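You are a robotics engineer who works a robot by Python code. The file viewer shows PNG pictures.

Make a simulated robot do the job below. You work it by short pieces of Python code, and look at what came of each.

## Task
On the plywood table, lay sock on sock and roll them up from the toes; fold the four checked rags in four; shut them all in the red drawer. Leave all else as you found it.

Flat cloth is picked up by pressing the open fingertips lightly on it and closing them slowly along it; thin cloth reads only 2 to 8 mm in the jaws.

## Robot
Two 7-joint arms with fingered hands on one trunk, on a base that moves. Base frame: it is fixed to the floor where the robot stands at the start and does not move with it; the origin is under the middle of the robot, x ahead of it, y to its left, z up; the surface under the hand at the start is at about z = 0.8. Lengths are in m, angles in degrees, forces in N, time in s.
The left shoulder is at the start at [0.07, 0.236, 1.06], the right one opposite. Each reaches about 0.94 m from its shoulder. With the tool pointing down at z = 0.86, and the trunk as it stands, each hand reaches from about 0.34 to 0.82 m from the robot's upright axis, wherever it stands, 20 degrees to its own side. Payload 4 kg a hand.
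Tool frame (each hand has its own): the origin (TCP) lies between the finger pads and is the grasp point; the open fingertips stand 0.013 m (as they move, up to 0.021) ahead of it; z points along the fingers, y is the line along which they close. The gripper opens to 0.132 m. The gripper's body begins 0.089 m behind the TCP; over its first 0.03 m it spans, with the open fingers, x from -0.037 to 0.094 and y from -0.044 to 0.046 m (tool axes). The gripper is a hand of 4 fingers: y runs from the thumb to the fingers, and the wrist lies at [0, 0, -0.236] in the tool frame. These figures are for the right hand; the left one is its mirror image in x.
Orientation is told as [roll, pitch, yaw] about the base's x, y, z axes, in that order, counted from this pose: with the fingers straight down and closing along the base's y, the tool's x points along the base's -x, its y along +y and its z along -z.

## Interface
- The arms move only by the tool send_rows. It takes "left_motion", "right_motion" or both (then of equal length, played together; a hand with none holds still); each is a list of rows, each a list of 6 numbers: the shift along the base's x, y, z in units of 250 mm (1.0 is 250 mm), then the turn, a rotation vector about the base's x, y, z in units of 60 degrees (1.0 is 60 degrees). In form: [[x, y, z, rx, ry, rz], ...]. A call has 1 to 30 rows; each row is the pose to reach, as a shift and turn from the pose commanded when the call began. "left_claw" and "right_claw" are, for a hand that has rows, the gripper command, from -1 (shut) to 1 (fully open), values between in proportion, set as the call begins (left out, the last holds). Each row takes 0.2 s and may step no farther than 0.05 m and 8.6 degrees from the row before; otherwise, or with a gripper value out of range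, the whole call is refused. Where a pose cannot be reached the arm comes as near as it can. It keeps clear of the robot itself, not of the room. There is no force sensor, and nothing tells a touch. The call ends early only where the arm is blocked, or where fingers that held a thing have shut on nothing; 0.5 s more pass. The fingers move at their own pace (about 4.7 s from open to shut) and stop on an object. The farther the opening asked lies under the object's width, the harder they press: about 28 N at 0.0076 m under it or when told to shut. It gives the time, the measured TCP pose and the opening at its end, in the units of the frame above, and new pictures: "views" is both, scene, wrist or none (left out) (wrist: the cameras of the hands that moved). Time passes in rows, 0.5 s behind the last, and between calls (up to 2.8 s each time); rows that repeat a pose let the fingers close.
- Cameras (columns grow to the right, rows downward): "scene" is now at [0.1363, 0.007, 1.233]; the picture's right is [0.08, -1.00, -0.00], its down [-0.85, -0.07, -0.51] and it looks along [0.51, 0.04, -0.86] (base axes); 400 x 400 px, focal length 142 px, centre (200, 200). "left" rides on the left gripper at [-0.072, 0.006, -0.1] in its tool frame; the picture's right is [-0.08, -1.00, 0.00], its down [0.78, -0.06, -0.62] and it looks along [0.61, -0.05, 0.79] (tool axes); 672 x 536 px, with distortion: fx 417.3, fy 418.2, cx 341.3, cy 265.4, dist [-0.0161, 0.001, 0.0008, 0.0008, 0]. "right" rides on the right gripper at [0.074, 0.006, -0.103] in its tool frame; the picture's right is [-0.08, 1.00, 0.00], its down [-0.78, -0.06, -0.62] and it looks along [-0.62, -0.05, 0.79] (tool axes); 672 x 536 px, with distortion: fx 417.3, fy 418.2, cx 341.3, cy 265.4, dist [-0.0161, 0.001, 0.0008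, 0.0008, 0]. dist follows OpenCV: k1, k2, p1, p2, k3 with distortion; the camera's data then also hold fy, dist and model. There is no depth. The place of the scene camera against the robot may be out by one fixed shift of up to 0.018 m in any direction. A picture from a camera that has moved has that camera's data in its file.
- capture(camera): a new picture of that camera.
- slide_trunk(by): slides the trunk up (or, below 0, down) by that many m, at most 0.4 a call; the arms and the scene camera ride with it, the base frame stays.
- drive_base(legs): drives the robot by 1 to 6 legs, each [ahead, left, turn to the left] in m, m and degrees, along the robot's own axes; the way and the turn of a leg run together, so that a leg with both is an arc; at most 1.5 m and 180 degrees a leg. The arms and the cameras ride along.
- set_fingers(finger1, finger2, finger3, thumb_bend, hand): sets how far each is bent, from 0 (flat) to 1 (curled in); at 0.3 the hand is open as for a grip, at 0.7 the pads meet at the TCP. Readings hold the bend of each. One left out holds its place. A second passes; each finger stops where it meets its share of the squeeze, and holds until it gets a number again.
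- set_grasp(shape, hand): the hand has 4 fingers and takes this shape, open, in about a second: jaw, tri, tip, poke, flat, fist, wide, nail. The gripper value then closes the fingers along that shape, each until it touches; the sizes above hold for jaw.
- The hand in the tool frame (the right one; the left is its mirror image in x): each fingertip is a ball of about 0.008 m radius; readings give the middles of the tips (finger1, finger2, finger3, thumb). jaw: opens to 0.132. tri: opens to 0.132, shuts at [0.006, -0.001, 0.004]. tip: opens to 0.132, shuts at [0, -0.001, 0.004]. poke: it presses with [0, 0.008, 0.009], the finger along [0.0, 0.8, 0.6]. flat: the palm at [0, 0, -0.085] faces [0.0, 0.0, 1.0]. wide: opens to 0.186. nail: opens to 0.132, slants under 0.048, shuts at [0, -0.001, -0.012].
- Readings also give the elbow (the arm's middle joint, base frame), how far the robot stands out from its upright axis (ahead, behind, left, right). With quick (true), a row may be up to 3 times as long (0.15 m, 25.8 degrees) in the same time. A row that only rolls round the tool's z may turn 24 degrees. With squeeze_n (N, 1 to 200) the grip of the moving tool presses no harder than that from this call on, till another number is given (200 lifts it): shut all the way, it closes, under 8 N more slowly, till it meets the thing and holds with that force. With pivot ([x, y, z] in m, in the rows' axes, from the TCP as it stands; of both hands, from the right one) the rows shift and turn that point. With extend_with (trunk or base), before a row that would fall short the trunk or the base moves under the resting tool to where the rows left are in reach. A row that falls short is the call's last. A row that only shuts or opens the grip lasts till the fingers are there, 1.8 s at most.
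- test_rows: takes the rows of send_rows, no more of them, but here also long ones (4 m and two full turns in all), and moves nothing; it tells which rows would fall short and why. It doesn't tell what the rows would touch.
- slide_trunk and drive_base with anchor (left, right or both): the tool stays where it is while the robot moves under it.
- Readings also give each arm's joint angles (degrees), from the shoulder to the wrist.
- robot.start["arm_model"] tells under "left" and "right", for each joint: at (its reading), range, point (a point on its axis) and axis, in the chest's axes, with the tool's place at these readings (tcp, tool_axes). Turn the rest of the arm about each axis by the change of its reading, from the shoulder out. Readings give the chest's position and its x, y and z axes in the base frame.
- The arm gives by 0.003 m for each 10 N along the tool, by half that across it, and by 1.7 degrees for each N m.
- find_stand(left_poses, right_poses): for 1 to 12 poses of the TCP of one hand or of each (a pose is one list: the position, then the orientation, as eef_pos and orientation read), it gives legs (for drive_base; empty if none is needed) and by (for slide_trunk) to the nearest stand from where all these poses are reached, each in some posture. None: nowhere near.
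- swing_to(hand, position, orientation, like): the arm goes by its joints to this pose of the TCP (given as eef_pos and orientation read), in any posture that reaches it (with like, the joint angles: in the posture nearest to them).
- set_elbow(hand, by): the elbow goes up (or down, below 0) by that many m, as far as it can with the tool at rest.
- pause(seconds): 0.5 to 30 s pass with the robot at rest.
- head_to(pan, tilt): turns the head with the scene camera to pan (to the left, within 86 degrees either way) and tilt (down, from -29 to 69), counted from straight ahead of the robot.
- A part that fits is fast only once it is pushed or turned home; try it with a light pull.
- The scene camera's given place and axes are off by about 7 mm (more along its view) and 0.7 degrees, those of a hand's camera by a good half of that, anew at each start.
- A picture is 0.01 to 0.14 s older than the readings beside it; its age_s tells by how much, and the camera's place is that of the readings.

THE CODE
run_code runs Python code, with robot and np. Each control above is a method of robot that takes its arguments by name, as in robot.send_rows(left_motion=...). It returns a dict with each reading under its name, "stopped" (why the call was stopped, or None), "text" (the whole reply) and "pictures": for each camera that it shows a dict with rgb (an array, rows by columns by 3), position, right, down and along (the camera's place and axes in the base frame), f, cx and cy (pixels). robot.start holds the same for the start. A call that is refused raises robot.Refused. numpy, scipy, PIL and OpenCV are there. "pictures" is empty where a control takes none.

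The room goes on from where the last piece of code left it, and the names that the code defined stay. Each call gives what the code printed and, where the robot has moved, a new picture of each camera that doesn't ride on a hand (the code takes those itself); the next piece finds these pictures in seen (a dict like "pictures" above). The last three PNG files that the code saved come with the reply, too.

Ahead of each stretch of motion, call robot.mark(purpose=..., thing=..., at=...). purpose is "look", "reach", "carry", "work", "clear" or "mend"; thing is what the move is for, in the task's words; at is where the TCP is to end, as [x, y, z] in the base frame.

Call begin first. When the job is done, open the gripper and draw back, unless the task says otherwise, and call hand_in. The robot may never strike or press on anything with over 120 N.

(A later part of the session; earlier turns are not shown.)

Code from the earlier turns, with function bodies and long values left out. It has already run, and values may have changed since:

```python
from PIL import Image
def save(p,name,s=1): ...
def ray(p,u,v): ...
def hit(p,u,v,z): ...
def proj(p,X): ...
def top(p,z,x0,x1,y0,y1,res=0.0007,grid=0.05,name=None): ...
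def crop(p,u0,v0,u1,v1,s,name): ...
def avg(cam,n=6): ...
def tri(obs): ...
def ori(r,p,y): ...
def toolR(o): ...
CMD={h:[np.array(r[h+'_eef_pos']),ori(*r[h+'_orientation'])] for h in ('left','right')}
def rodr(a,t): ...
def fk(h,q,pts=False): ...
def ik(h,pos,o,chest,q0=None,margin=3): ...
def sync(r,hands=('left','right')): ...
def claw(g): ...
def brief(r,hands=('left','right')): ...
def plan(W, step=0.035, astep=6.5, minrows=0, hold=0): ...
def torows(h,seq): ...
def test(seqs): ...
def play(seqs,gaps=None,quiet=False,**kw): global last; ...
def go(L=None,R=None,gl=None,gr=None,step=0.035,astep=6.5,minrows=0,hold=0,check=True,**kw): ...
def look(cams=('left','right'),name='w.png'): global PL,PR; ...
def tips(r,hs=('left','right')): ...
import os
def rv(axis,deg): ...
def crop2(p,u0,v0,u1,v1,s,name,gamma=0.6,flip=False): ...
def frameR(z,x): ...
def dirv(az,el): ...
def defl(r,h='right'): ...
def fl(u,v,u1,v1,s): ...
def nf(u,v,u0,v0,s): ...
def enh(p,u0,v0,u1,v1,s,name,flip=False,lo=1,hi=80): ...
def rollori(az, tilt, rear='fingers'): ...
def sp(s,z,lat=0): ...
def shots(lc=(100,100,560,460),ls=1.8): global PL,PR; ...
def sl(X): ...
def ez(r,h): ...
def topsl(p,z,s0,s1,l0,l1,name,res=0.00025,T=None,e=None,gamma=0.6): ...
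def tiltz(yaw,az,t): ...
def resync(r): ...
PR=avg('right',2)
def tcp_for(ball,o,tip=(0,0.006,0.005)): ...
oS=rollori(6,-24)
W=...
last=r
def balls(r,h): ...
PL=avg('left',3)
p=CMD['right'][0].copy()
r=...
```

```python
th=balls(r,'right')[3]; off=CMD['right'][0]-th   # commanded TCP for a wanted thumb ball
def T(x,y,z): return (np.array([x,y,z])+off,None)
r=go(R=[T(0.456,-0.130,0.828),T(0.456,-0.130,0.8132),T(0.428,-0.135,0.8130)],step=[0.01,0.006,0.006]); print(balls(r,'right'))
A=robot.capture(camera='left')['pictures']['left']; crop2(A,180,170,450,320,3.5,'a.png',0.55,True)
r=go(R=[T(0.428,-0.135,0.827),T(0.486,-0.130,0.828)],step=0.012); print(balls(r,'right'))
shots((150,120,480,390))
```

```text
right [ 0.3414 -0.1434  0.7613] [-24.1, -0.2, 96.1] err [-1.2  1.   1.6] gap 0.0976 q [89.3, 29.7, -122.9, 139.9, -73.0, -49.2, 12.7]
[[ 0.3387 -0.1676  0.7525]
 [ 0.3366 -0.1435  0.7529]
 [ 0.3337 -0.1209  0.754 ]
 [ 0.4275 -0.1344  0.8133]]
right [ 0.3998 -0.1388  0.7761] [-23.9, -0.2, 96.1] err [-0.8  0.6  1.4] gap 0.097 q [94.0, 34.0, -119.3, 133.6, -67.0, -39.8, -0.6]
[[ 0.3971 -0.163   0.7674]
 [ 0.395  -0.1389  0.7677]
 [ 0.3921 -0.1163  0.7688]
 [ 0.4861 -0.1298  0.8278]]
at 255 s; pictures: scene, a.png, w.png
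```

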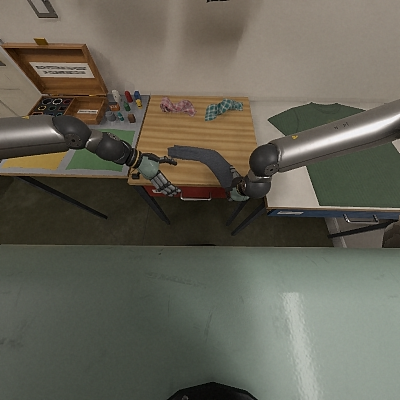

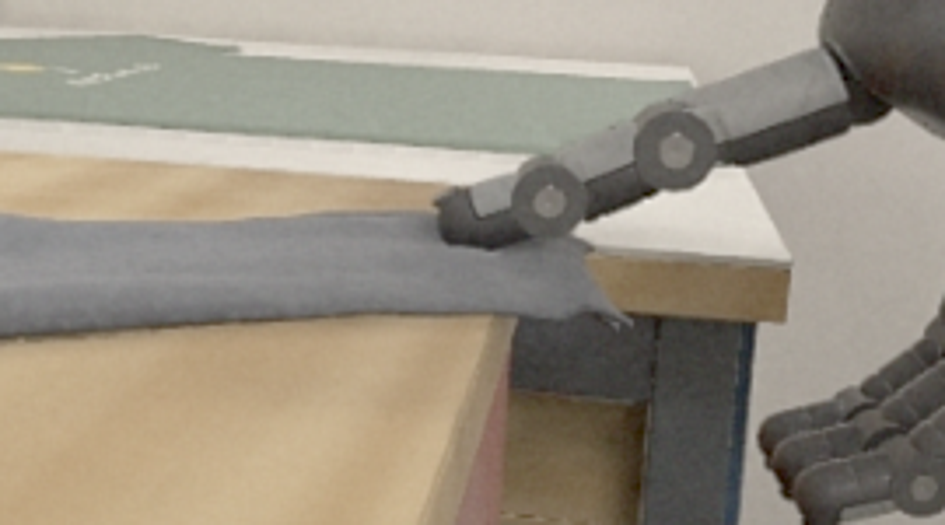

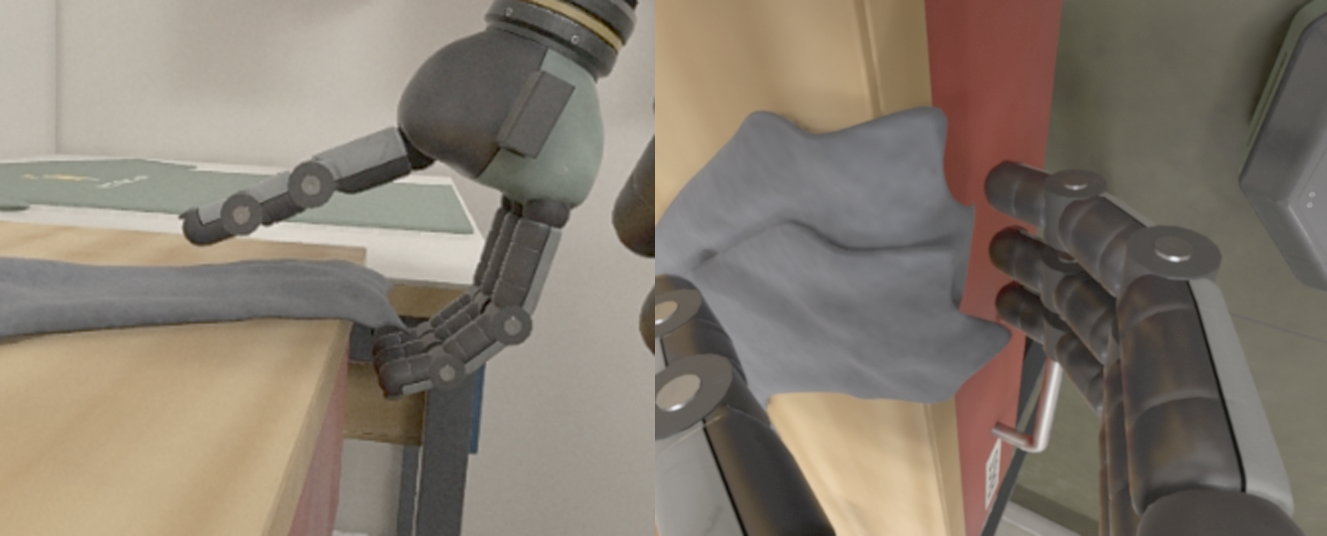

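```python
robot.mark(purpose="work",thing="roll the socks up from the toes",at=[0.415,-0.137,0.822])
W=[(tcp_for([0.4025,-0.139,0.775],oS),oS),(tcp_for([0.403,-0.139,0.806],oS),oS),(tcp_for([0.412,-0.138,0.8175],rollori(12,-15)),rollori(12,-15))]
r=go(R=W,step=0.008); print(balls(r,'right'))
shots((150,150,480,420))
```

```text
right [ 0.4155 -0.1357  0.8255] [-15.0, 0.2, 102.1] err [-0.9  1.4  1.6] gap 0.097 q [101.2, 36.6, -112.5, 130.2, -69.5, -18.0, -11.2]
[[ 0.4141 -0.1604  0.8178]
 [ 0.4095 -0.1366  0.818 ]
 [ 0.4044 -0.1144  0.819 ]
 [ 0.5071 -0.1159  0.8631]]
at 257 s; pictures: scene, w.png
```

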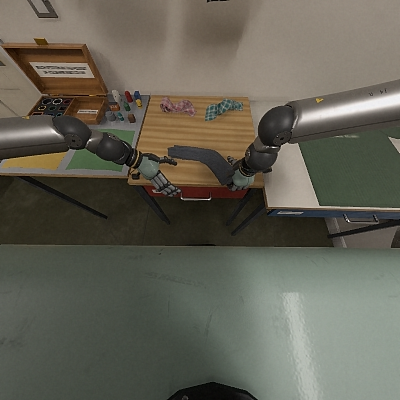

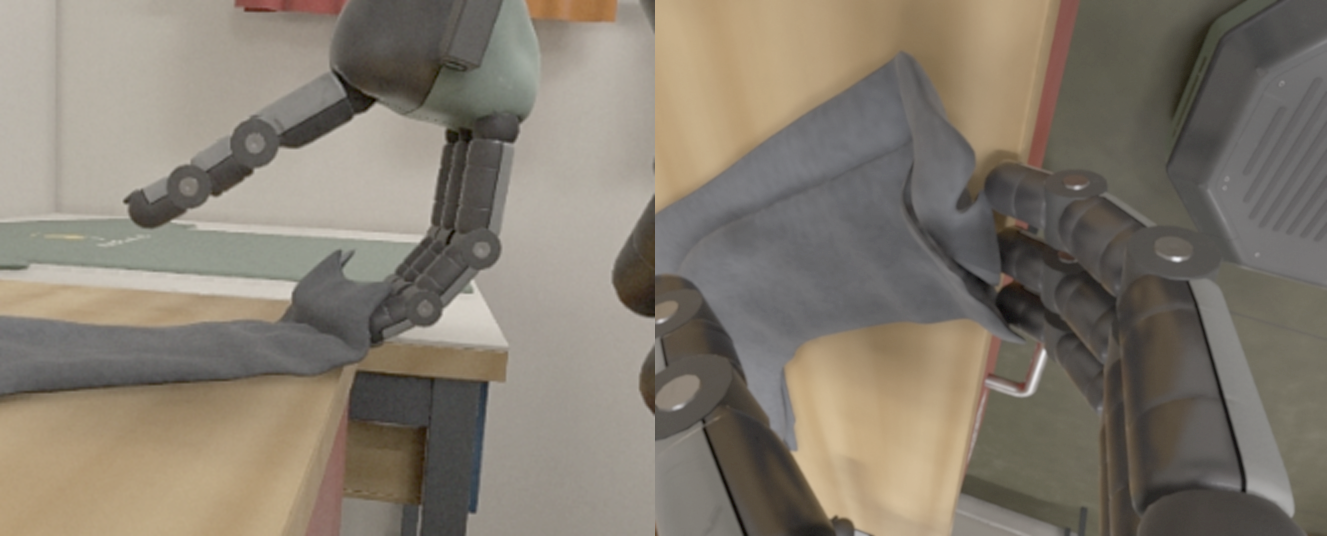

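```python
B0=np.array([0.412,-0.138,0]); e2=dirv(22,0)
def bw(s,z,t,az=22): o=rollori(az,t); return (tcp_for(B0+e2*s+[0,0,z],o),o)
r=go(R=[bw(0.012,0.826,-8,17),bw(0.028,0.829,0),bw(0.042,0.823,6)],step=0.006); print(balls(r,'right'))
shots((190,170,490,420))
```

```text
right [ 0.4558 -0.1181  0.8292] [6.2, 0.0, 111.8] err [-1.2  1.7  1.9] gap 0.097 q [104.6, 23.4, -116.0, 102.9, -70.9, 13.6, -34.2]
[[ 0.4564 -0.1435  0.8243]
 [ 0.4479 -0.1208  0.8244]
 [ 0.4395 -0.0996  0.8255]
 [ 0.5496 -0.0806  0.8304]]
at 259 s; pictures: scene, w.png
```

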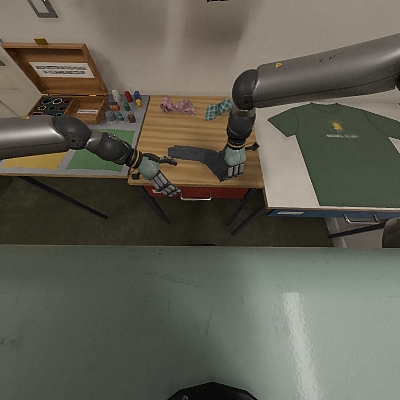

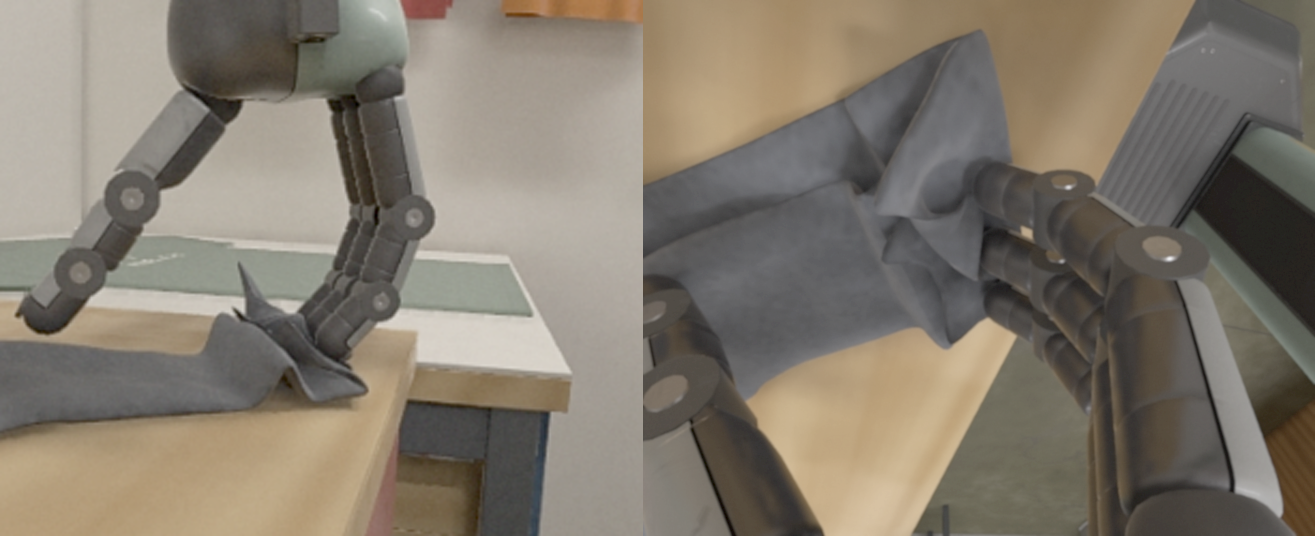

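```python
def bwp(x,y,z,t,az): o=rollori(az,t); return (tcp_for([x,y,z],o),o)
r=go(R=[bwp(0.451,-0.121,0.8155,3,20),bwp(0.430,-0.127,0.8152,0,15)],step=0.005); print(balls(r,'right'))
shots((190,170,490,420))
```

```text
right [ 0.4348 -0.1245  0.822 ] [-0.1, 0.2, 104.8] err [-1.   0.9  1.8] gap 0.0968 q [103.7, 28.9, -114.9, 113.6, -68.8, 3.5, -21.9]
[[ 0.4329 -0.1496  0.8163]
 [ 0.4272 -0.1261  0.8163]
 [ 0.4213 -0.1041  0.8173]
 [ 0.5317 -0.0988  0.8343]]
at 261 s; pictures: scene, w.png
```

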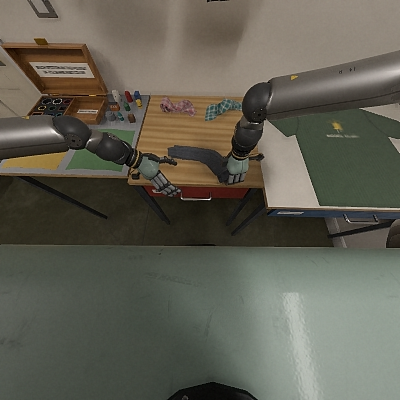

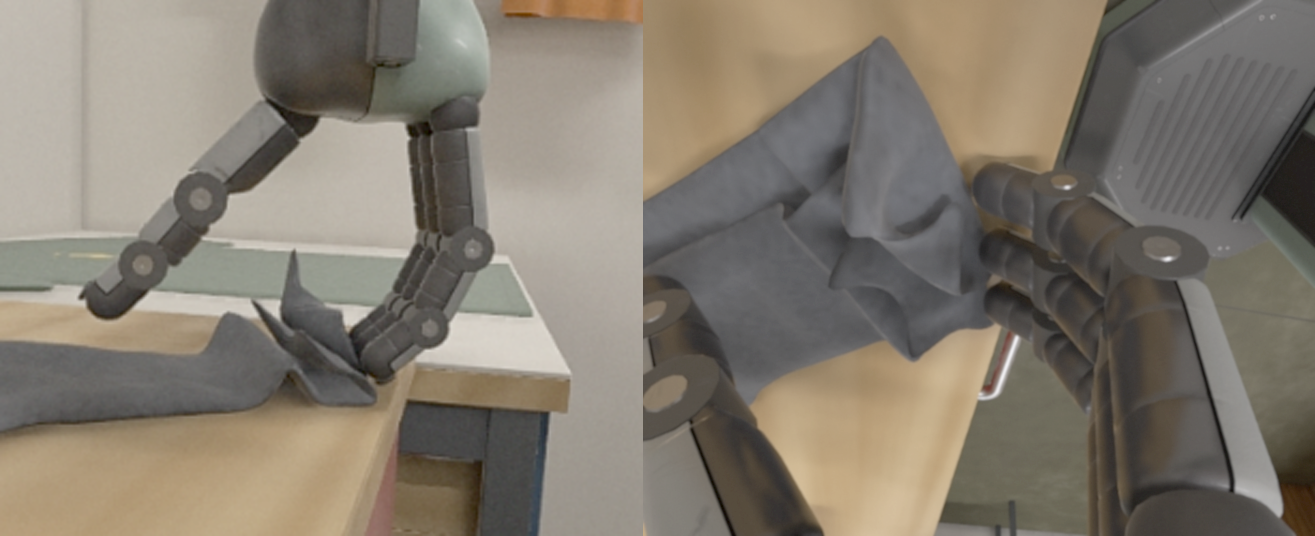

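```python
for uv in [(240,37),(335,200),(345,325)]: print(hit(PR,*uv,0.807).round(3))
r=go(R=[bwp(0.432,-0.126,0.845,0,15),bwp(0.452,-0.123,0.845,3,15),bwp(0.462,-0.121,0.83,4,15),bwp(0.463,-0.121,0.8165,2,15)],step=0.009); print(balls(r,'right'))
shots((190,170,490,420))
```

```text
[ 0.469 -0.174  0.807]
[ 0.437 -0.133  0.807]
[ 0.424 -0.077  0.807]
right [ 0.4672 -0.1182  0.8249] [1.9, 0.0, 104.9] err [-1.8  1.2  3.6] gap 0.0966 q [103.8, 25.3, -115.6, 104.2, -68.9, 8.9, -27.4]
[[ 0.4647 -0.1431  0.8199]
 [ 0.4607 -0.1198  0.8197]
 [ 0.4536 -0.0978  0.8206]
 [ 0.5645 -0.0923  0.8337]]
at 263 s; pictures: scene, w.png
```

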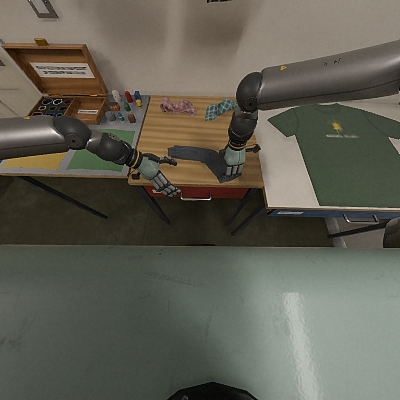

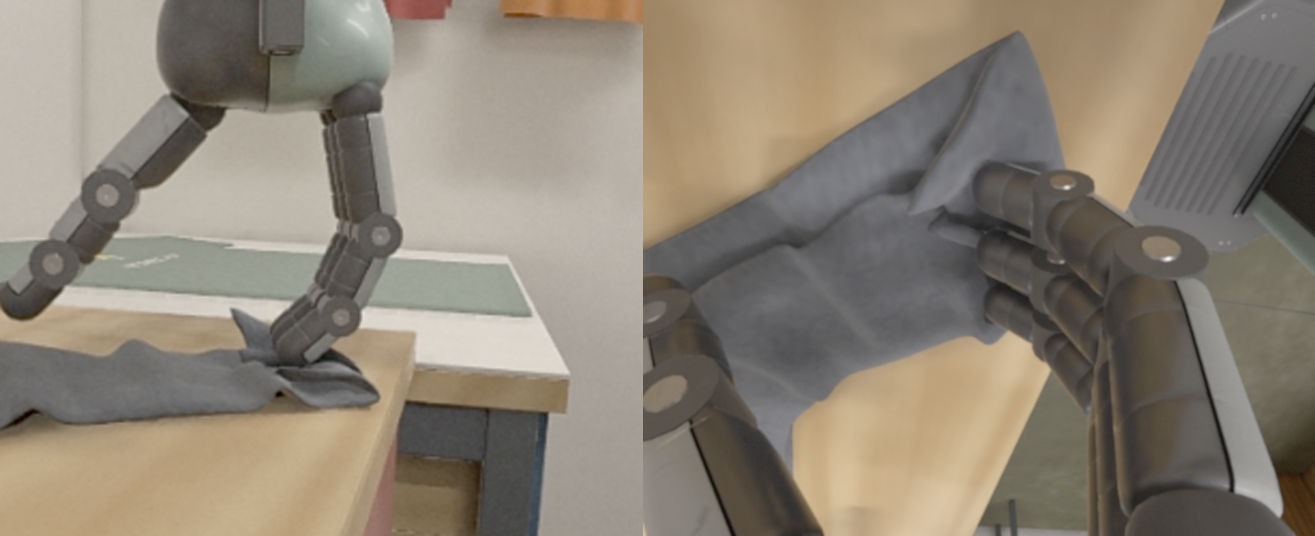

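```python
r=go(R=[bwp(0.4185,-0.102,0.8170,0,-3)],step=0.007,astep=3); print(balls(r,'right'))
A=robot.capture(camera='right')['pictures']['right']
oS=rollori(2,-24)
r=go(R=[bwp(0.417,-0.102,0.835,-5,-3),bwp(0.385,-0.106,0.838,-14,0),bwp(0.365,-0.108,0.81,-22,2),bwp(0.368,-0.108,0.775,-24,2)],step=0.014); print(balls(r,'right'))
shots((170,150,470,400)); crop2(A,0,0,672,536,1,'a.png')
```

```text
right [ 0.4231 -0.1016  0.8245] [-0.1, 0.0, 87.1] err [-1.4  0.7  2.5] gap 0.0957 q [101.9, 26.5, -111.7, 114.4, -70.8, 2.8, -0.6]
[[ 0.4153 -0.1241  0.8193]
 [ 0.4168 -0.1009  0.8209]
 [ 0.4165 -0.078   0.8199]
 [ 0.5233 -0.1067  0.8368]]
right [ 0.3702 -0.1073  0.7836] [-23.8, 0.1, 92.0] err [-1.2  0.6  1.6] gap 0.0965 q [99.5, 18.0, -123.8, 136.2, -71.4, -37.2, 24.3]
[[ 0.3654 -0.131   0.7757]
 [ 0.3655 -0.1077  0.776 ]
 [ 0.3641 -0.0843  0.7762]
 [ 0.457  -0.1042  0.8351]]
at 267 s; pictures: scene, w.png, a.png
```

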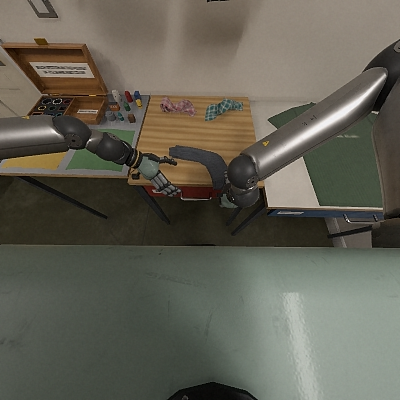

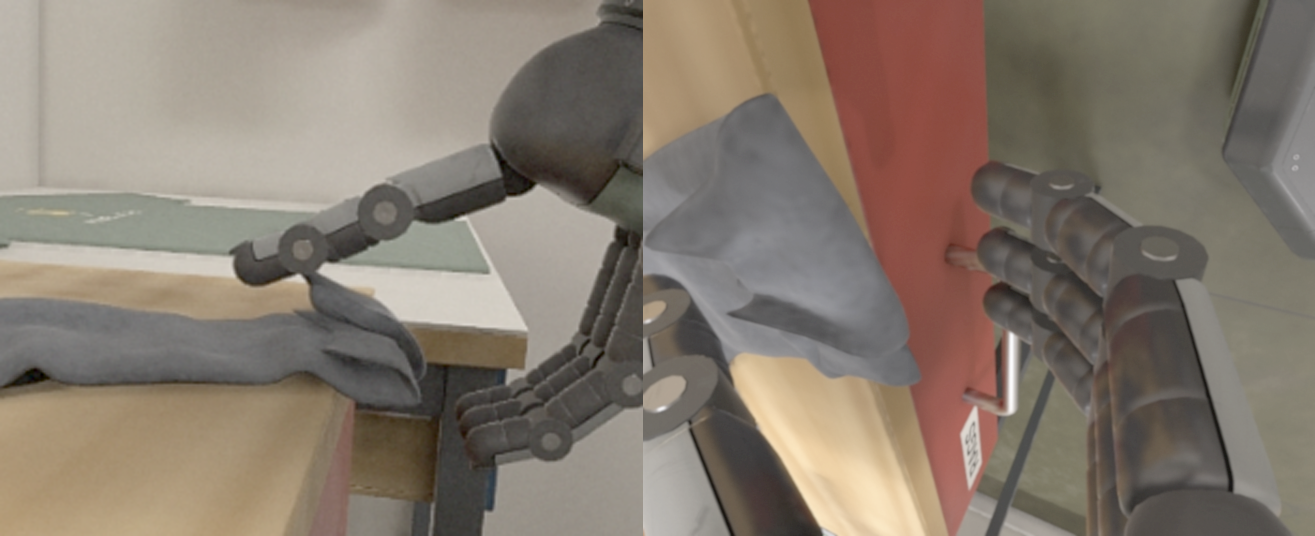

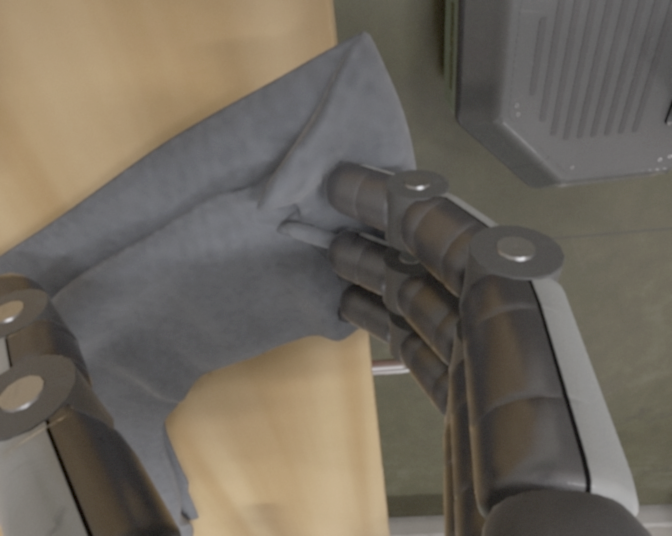

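```python
r=go(R=[bwp(0.4025,-0.108,0.778,-24,3),bwp(0.4035,-0.108,0.808,-22,5),bwp(0.415,-0.106,0.828,-12,10)],step=0.010); print(balls(r,'right'))
shots((190,170,490,420))
```

```text
right [ 0.419  -0.104   0.8363] [-12.0, 0.0, 100.2] err [-0.8  1.2  2.2] gap 0.0965 q [107.3, 28.2, -116.3, 126.4, -65.7, -10.2, -5.1]
[[ 0.4162 -0.1284  0.8297]
 [ 0.4129 -0.1053  0.8299]
 [ 0.4083 -0.0823  0.8302]
 [ 0.5131 -0.0871  0.869 ]]
at 270 s; pictures: scene, w.png
```

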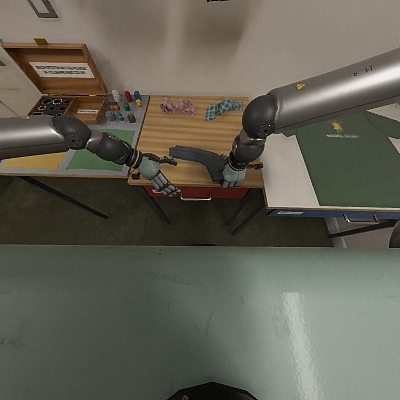

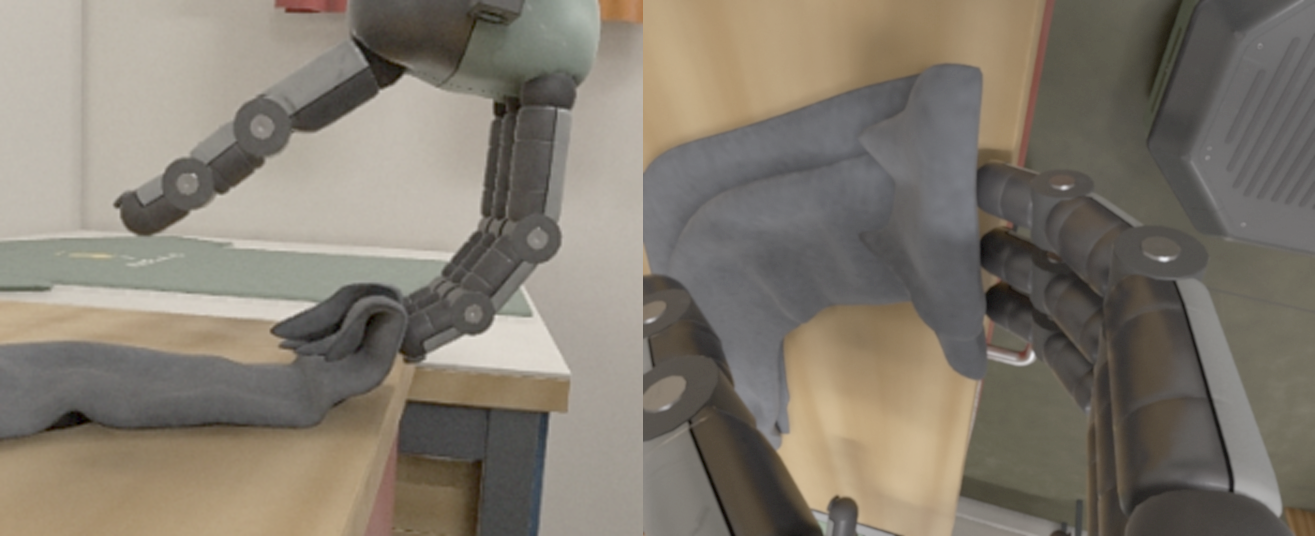

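```python
r=robot.set_fingers(thumb_bend=0.72,hand="right")
r=go(R=[bwp(0.417,-0.106,0.826,-4,10)],minrows=4,hold=10); tips(r,['right'])
shots((190,170,490,420))
```

```text
right [ 0.4208 -0.104   0.8337] [-4.2, -0.2, 100.1] err [-1.8  1.   2.3] gap 0.0162 q [106.6, 27.3, -115.5, 119.7, -66.5, 0.0, -10.0]
   right bend [0.7, 0.68, 0.7, 0.7] tips [[8.1, 6.3], [10.9, 5.5], [7.8, 4.6], [-12.8, 4.9]]
at 274 s; pictures: scene, w.png
```

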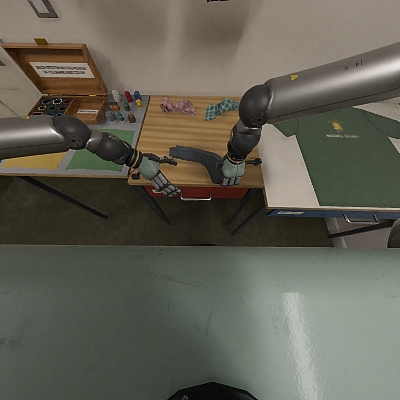

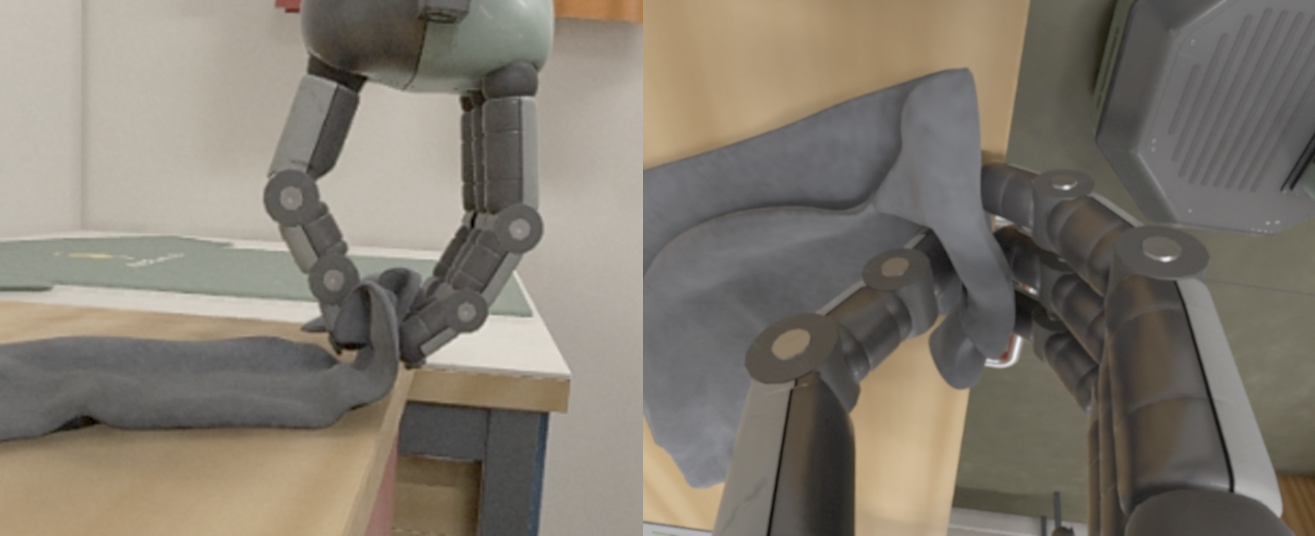

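```python
r=go(R=[bwp(0.424,-0.103,0.842,6,13),bwp(0.445,-0.097,0.842,20,16),bwp(0.456,-0.094,0.831,32,18)],step=0.008,astep=5); print(balls(r,'right'))
shots((210,170,510,420)); os.rename('w.png','a.png')
r=robot.set_fingers(thumb_bend=0.36,hand="right")
r=go(R=[bwp(0.460,-0.093,0.833,18,18),bwp(0.472,-0.089,0.832,8,18),bwp(0.476,-0.088,0.824,0,18)],step=0.005,astep=4); print(balls(r,'right'),r['right_bend'])
shots((210,170,510,420))
```

```text
right [ 0.4626 -0.0904  0.8341] [31.8, 0.1, 107.9] err [-0.8  1.2  2. ] gap 0.0152 q [105.5, -5.6, -139.5, 67.0, -74.4, 57.5, -49.8]
[[ 0.4596 -0.116   0.8341]
 [ 0.4497 -0.095   0.8344]
 [ 0.4448 -0.0717  0.8343]
 [ 0.4697 -0.0881  0.8248]]
right [ 0.4805 -0.0856  0.831 ] [0.1, 0.0, 108.1] err [-1.2  0.5  2. ] gap 0.0606 q [110.3, 17.8, -123.4, 102.7, -59.8, 13.1, -25.4]
[[ 0.4807 -0.1101  0.8253]
 [ 0.473  -0.088   0.8257]
 [ 0.4654 -0.066   0.8247]
 [ 0.5409 -0.066   0.8245]] [0.7, 0.7, 0.7, 0.37]
at 280 s; pictures: scene, a.png, w.png
```

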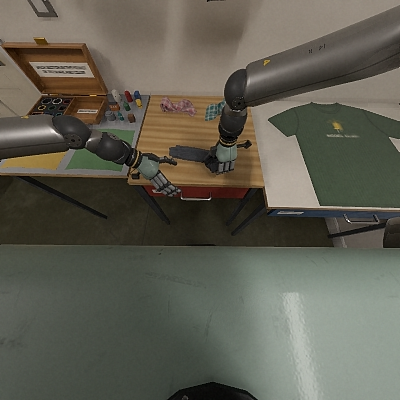

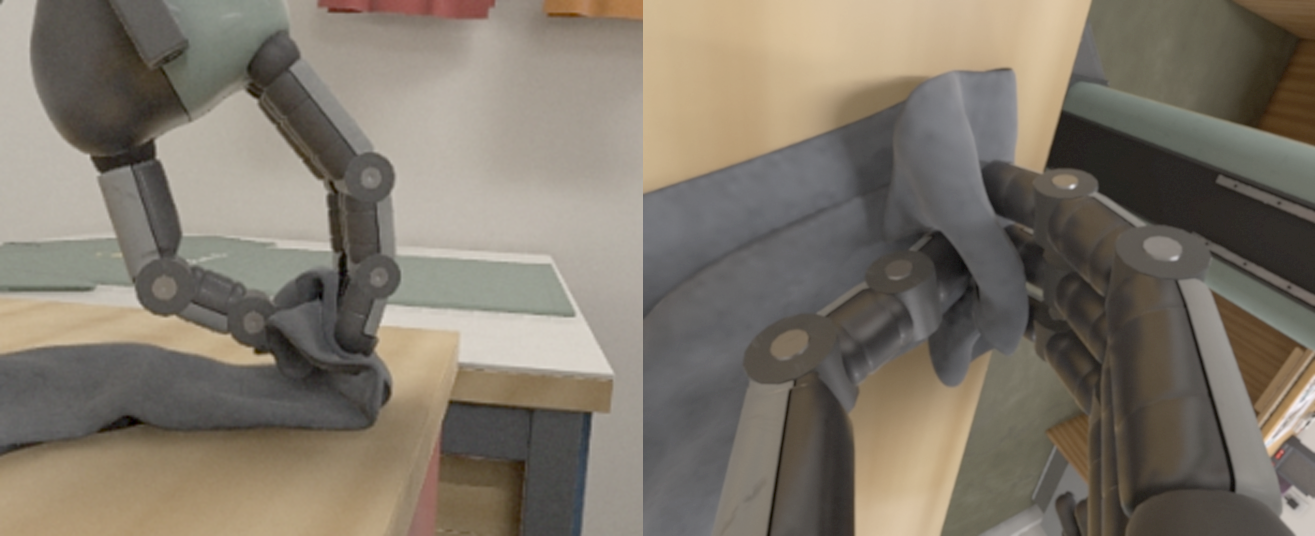

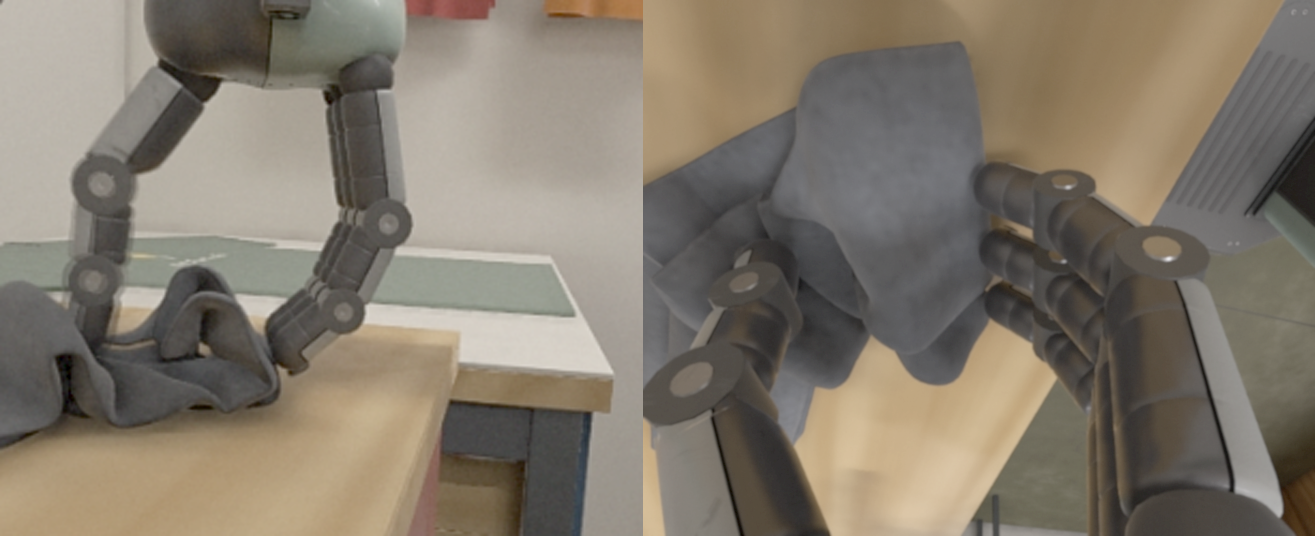

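```python
robot.mark(purpose="work",thing="roll the socks up from the toes",at=[0.47,-0.09,0.835])
r=robot.set_fingers(thumb_bend=0.72,hand="right")
r=go(R=[bwp(0.482,-0.087,0.824,0,18)],minrows=3,hold=6); tips(r,['right'])
shots((230,170,530,420)); os.rename('w.png','a.png')
r=go(R=[bwp(0.470,-0.092,0.838,0,18),bwp(0.425,-0.108,0.840,0,18)],step=0.01); tips(r,['right'])
shots((210,170,510,420))
```

```text
right [ 0.4859 -0.0844  0.8311] [0.2, 0.0, 108.2] err [-1.8  0.7  2.1] gap 0.0154 q [110.2, 17.3, -123.5, 101.3, -59.8, 13.8, -26.1]
   right bend [0.69, 0.67, 0.7, 0.7] tips [[9.0, 6.5], [12.2, 5.8], [8.3, 6.3], [-11.2, 4.5]]
right [ 0.4289 -0.1051  0.8467] [0.1, 0.0, 108.2] err [-1.8  1.   1.7] gap 0.0152 q [113.0, 23.7, -121.5, 115.6, -61.7, 9.9, -19.6]
   right bend [0.69, 0.67, 0.7, 0.7] tips [[7.3, 6.4], [12.2, 5.8], [8.3, 6.3], [-11.2, 4.5]]
at 286 s; pictures: scene, a.png, w.png
```

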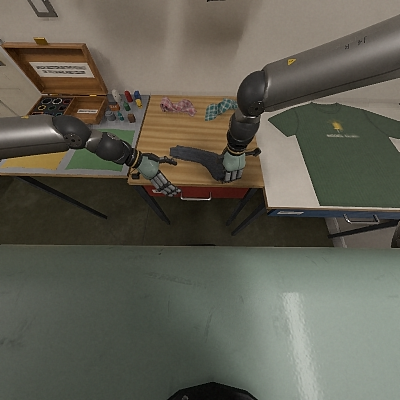

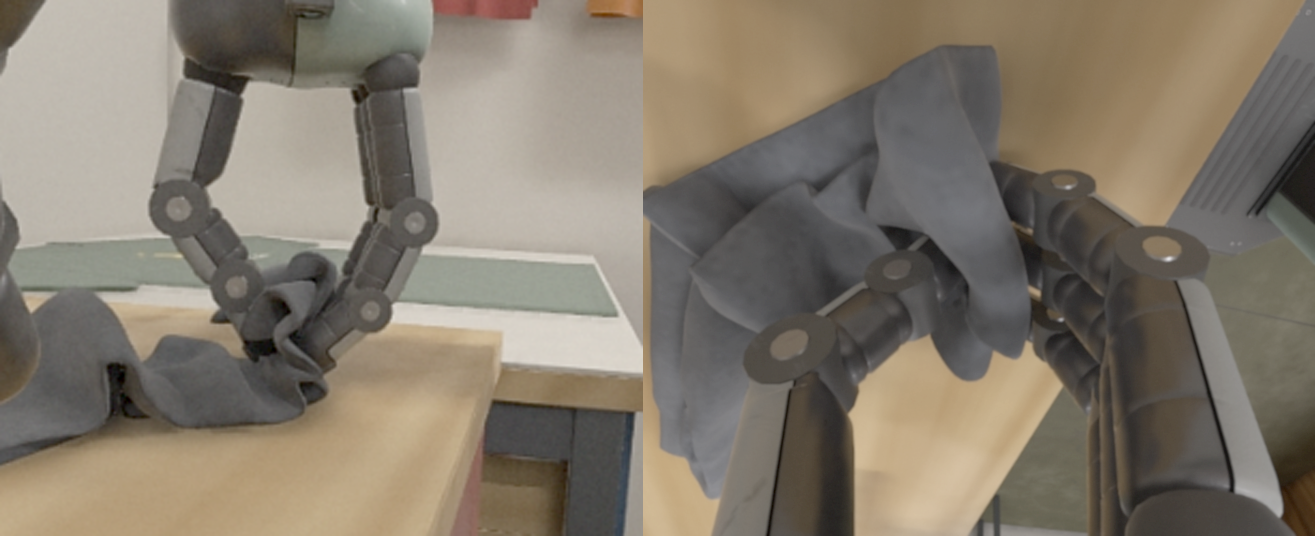

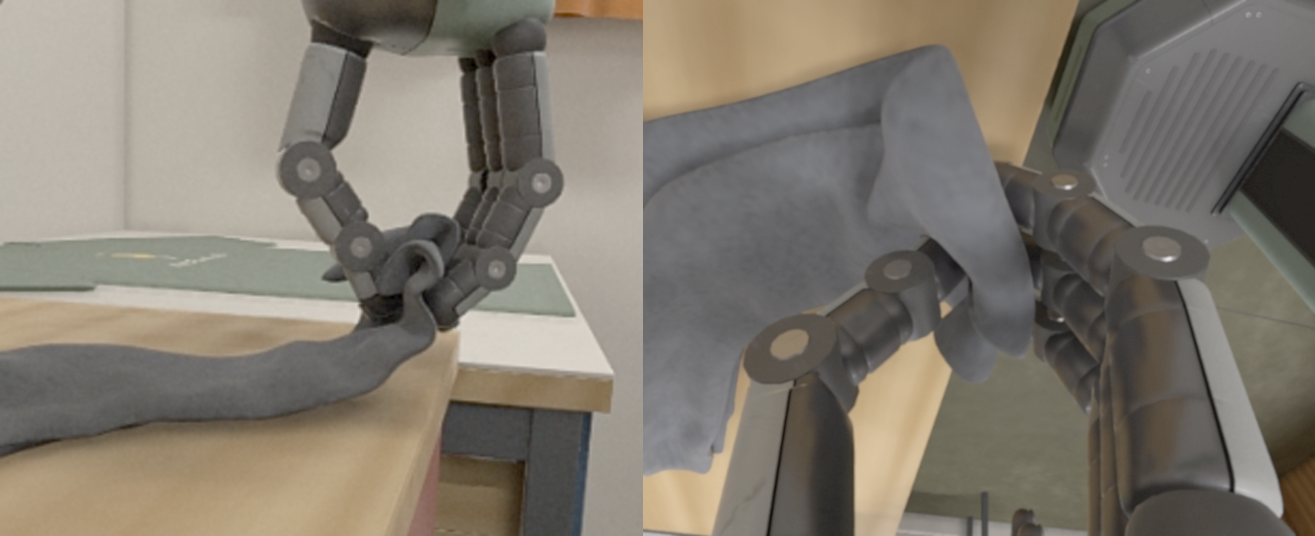

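```python
def release_seq(path,az):
    # path: list of (x,y,z of the fingers' balls, tilt); the jaws open 5.6 mm a row from gap g0
    seq=[]
    for k,(x,y,z,t,g) in enumerate(path):
        o=rollori(az,t); seq.append((tcp_for([x,y,z],o,(0,0.008+g/2,0.005)),o))
    return seq
r=go(R=[bwp(0.440,-0.102,0.843,12,19),bwp(0.458,-0.096,0.840,24,20),bwp(0.466,-0.093,0.833,32,20)],step=0.007,astep=5); print(balls(r,'right'))
shots((210,170,510,420)); os.rename('w.png','a.png')
e=dirv(20,0); b=np.array([0.465,-0.0935,0])
prof=[(0.0,0.834,26,0.006),(0.001,0.835,19,0.008),(0.003,0.836,11,0.013),(0.005,0.837,3,0.019),(0.008,0.837,-4,0.024),(0.011,0.836,-10,0.030),(0.014,0.833,-14,0.035),(0.017,0.829,-17,0.04),(0.018,0.825,-18,0.04),(0.018,0.823,-18,0.04)]
seq=release_seq([(*(b+e*s)[:2],z,t,g) for s,z,t,g in prof],20)
r=play({'right':seq},{'right':0.04}); print(balls(r,'right'))
shots((210,170,510,420))
```

```text
right [ 0.4719 -0.0895  0.8358] [32.1, 0.2, 109.8] err [-1.4  0.9  1.7] gap 0.0147 q [105.3, -9.0, -143.5, 63.1, -74.3, 61.2, -53.7]
[[ 0.4702 -0.1151  0.8352]
 [ 0.4593 -0.0942  0.8356]
 [ 0.4542 -0.0711  0.8348]
 [ 0.4777 -0.087   0.8274]]
right [ 0.5038 -0.078   0.8382] [-17.7, 0.1, 109.9] err [-1.7  0.8  1.8] gap 0.0394 q [110.8, 23.9, -123.3, 113.8, -53.3, -8.6, -23.5]
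[[ 0.4872 -0.1078  0.8252]
 [ 0.4796 -0.0867  0.8252]
 [ 0.4723 -0.0647  0.8233]
 [ 0.5319 -0.0677  0.8429]]
at 290 s; pictures: scene, a.png, w.png
```

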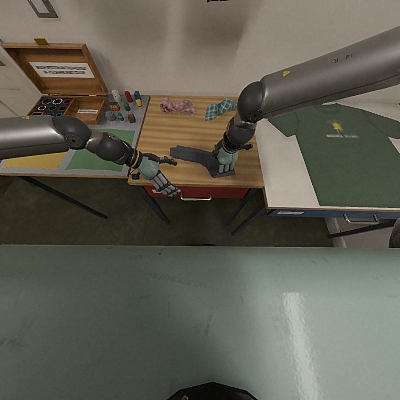

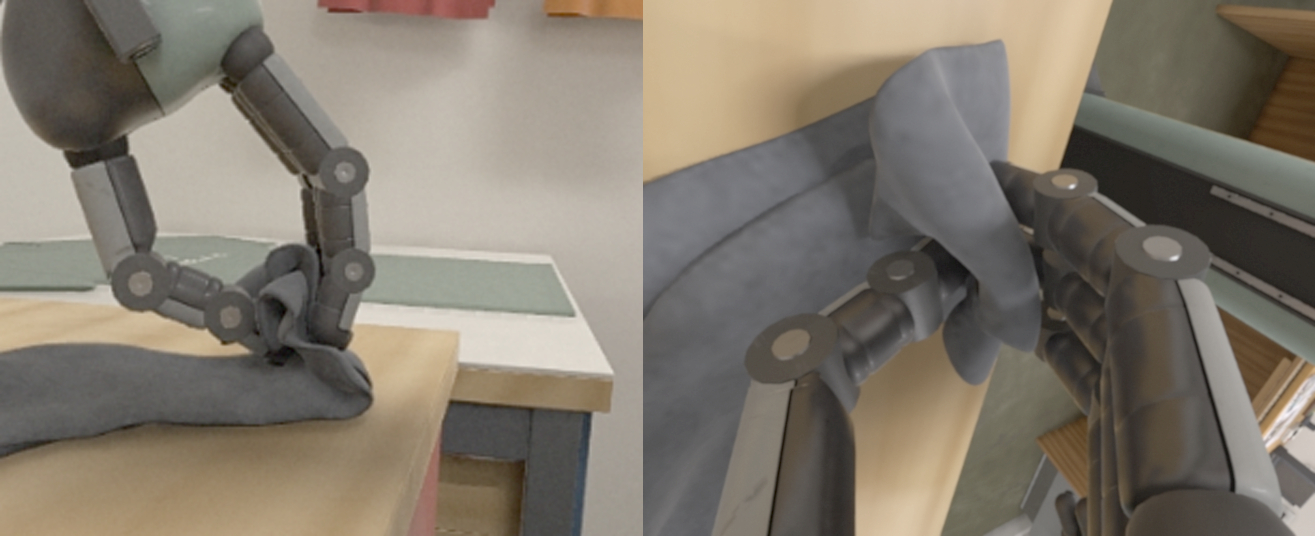

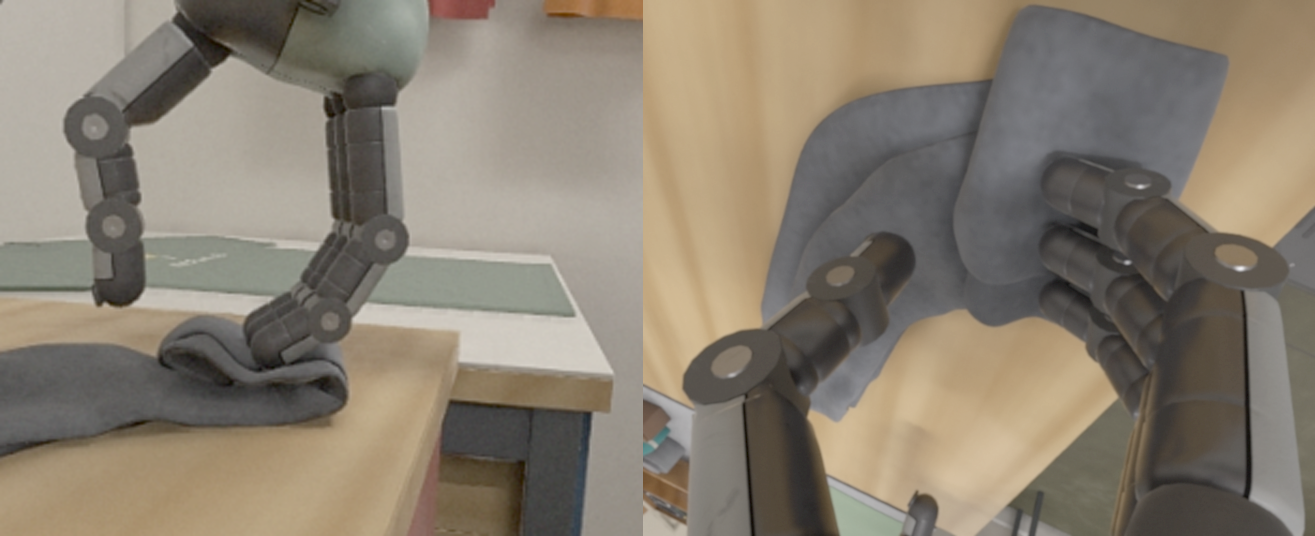

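```python
r=go(R=[([0.478,-0.09,0.868],rollori(25,-5))],gr=0.075,step=0.012,minrows=6)
PR=avg('right',3);PL=avg('left',3);S=avg('scene',6)
a=top(PR,0.815,0.40,0.68,-0.2,0.08,res=0.0004); b=top(S,0.803,0.40,0.68,-0.2,0.2,res=0.0004)
Image.fromarray((255*(np.hstack([a[:699],b[:699]])/255.)**0.65).astype(np.uint8)).save('a.png')
crop2(PL,280,200,510,340,4,'b.png',0.55,True)
```

```text
right [ 0.4762 -0.0891  0.8701] [-5.2, -0.2, 114.9] err [-1.8  0.9  2.1] gap 0.0746 q [115.8, 22.3, -122.1, 110.6, -58.9, 10.3, -29.0]
at 292 s; pictures: scene, a.png, b.png
```

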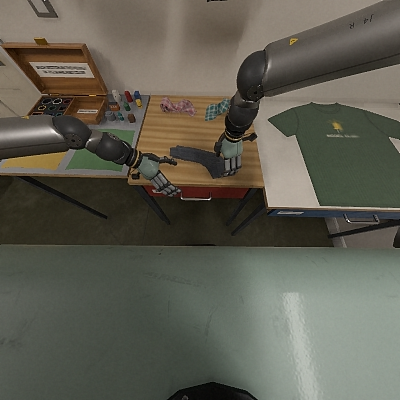

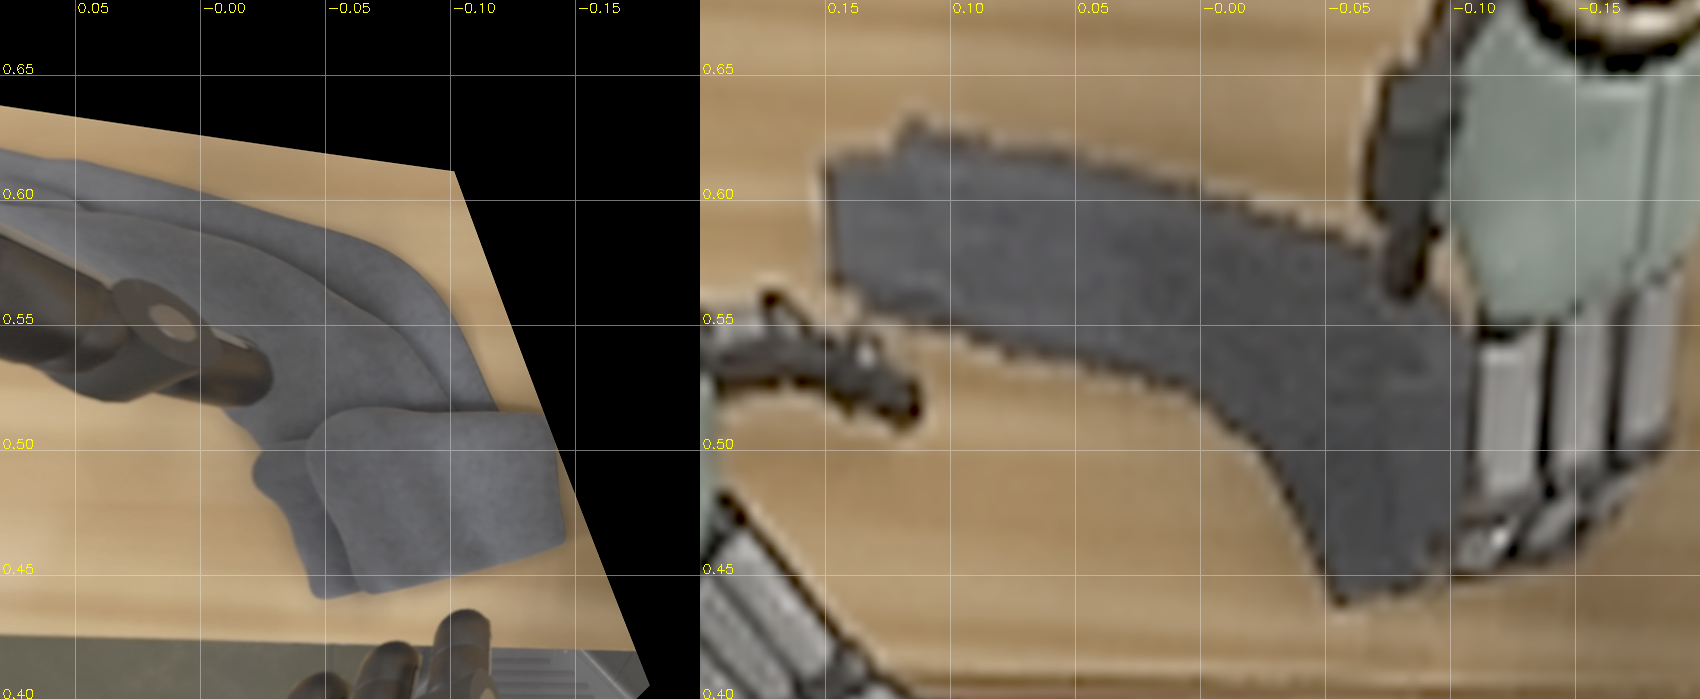

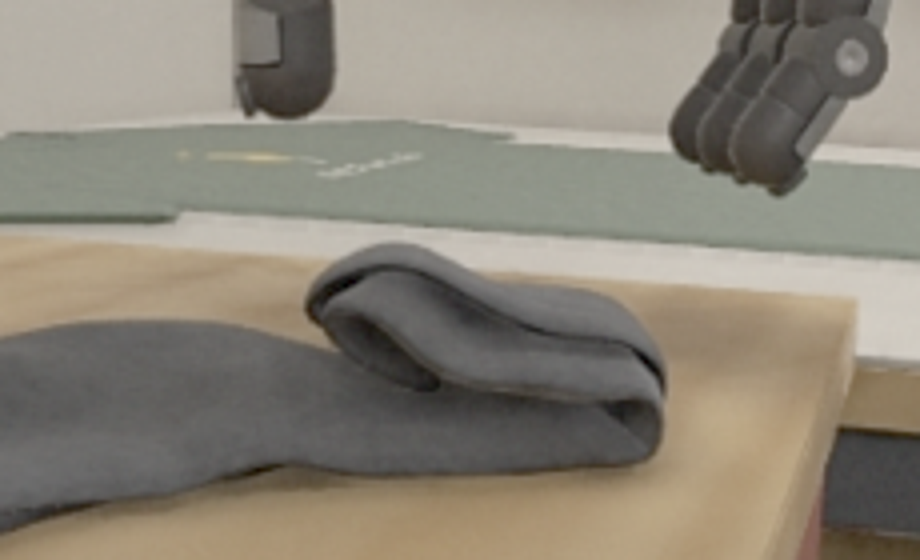

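```python
robot.mark(purpose="reach",thing="the sock roll",at=[0.478,-0.09,0.82])
r=robot.drive_base(legs=[[0.11,0,0]],anchor="both"); last=r; resync(r); print(r['robot x, y, heading'])
def jaw(fb,g,t,az):
    # TCP pose for the fingers' balls at fb, gap g
    o=rollori(az,t); return (tcp_for(fb,o,(0,0.008+g/2,0.005)),o)
e=dirv(14,0); Rr=np.array([0.452,-0.095,0])   # middle of the rear fold
r=go(R=[jaw(Rr-e*0.014+[0,0,0.84],0.075,-7,14),jaw(Rr-e*0.014+[0,0,0.8105],0.075,-7,14)],step=0.012); print(balls(r,'right'))
shots((210,170,510,420))
```

```text
[0.0845, 0.0021, -0.1]
right [ 0.4803 -0.0883  0.8216] [-7.0, 0.0, 104.0] err [-1.3 -0.7  0.6] gap 0.0746 q [110.4, 21.9, -121.6, 129.8, -59.9, -6.9, -1.3]
[[ 0.443  -0.1207  0.8104]
 [ 0.4382 -0.0984  0.811 ]
 [ 0.4322 -0.077   0.8099]
 [ 0.5257 -0.0767  0.8235]]
at 296 s; pictures: scene, w.png
```

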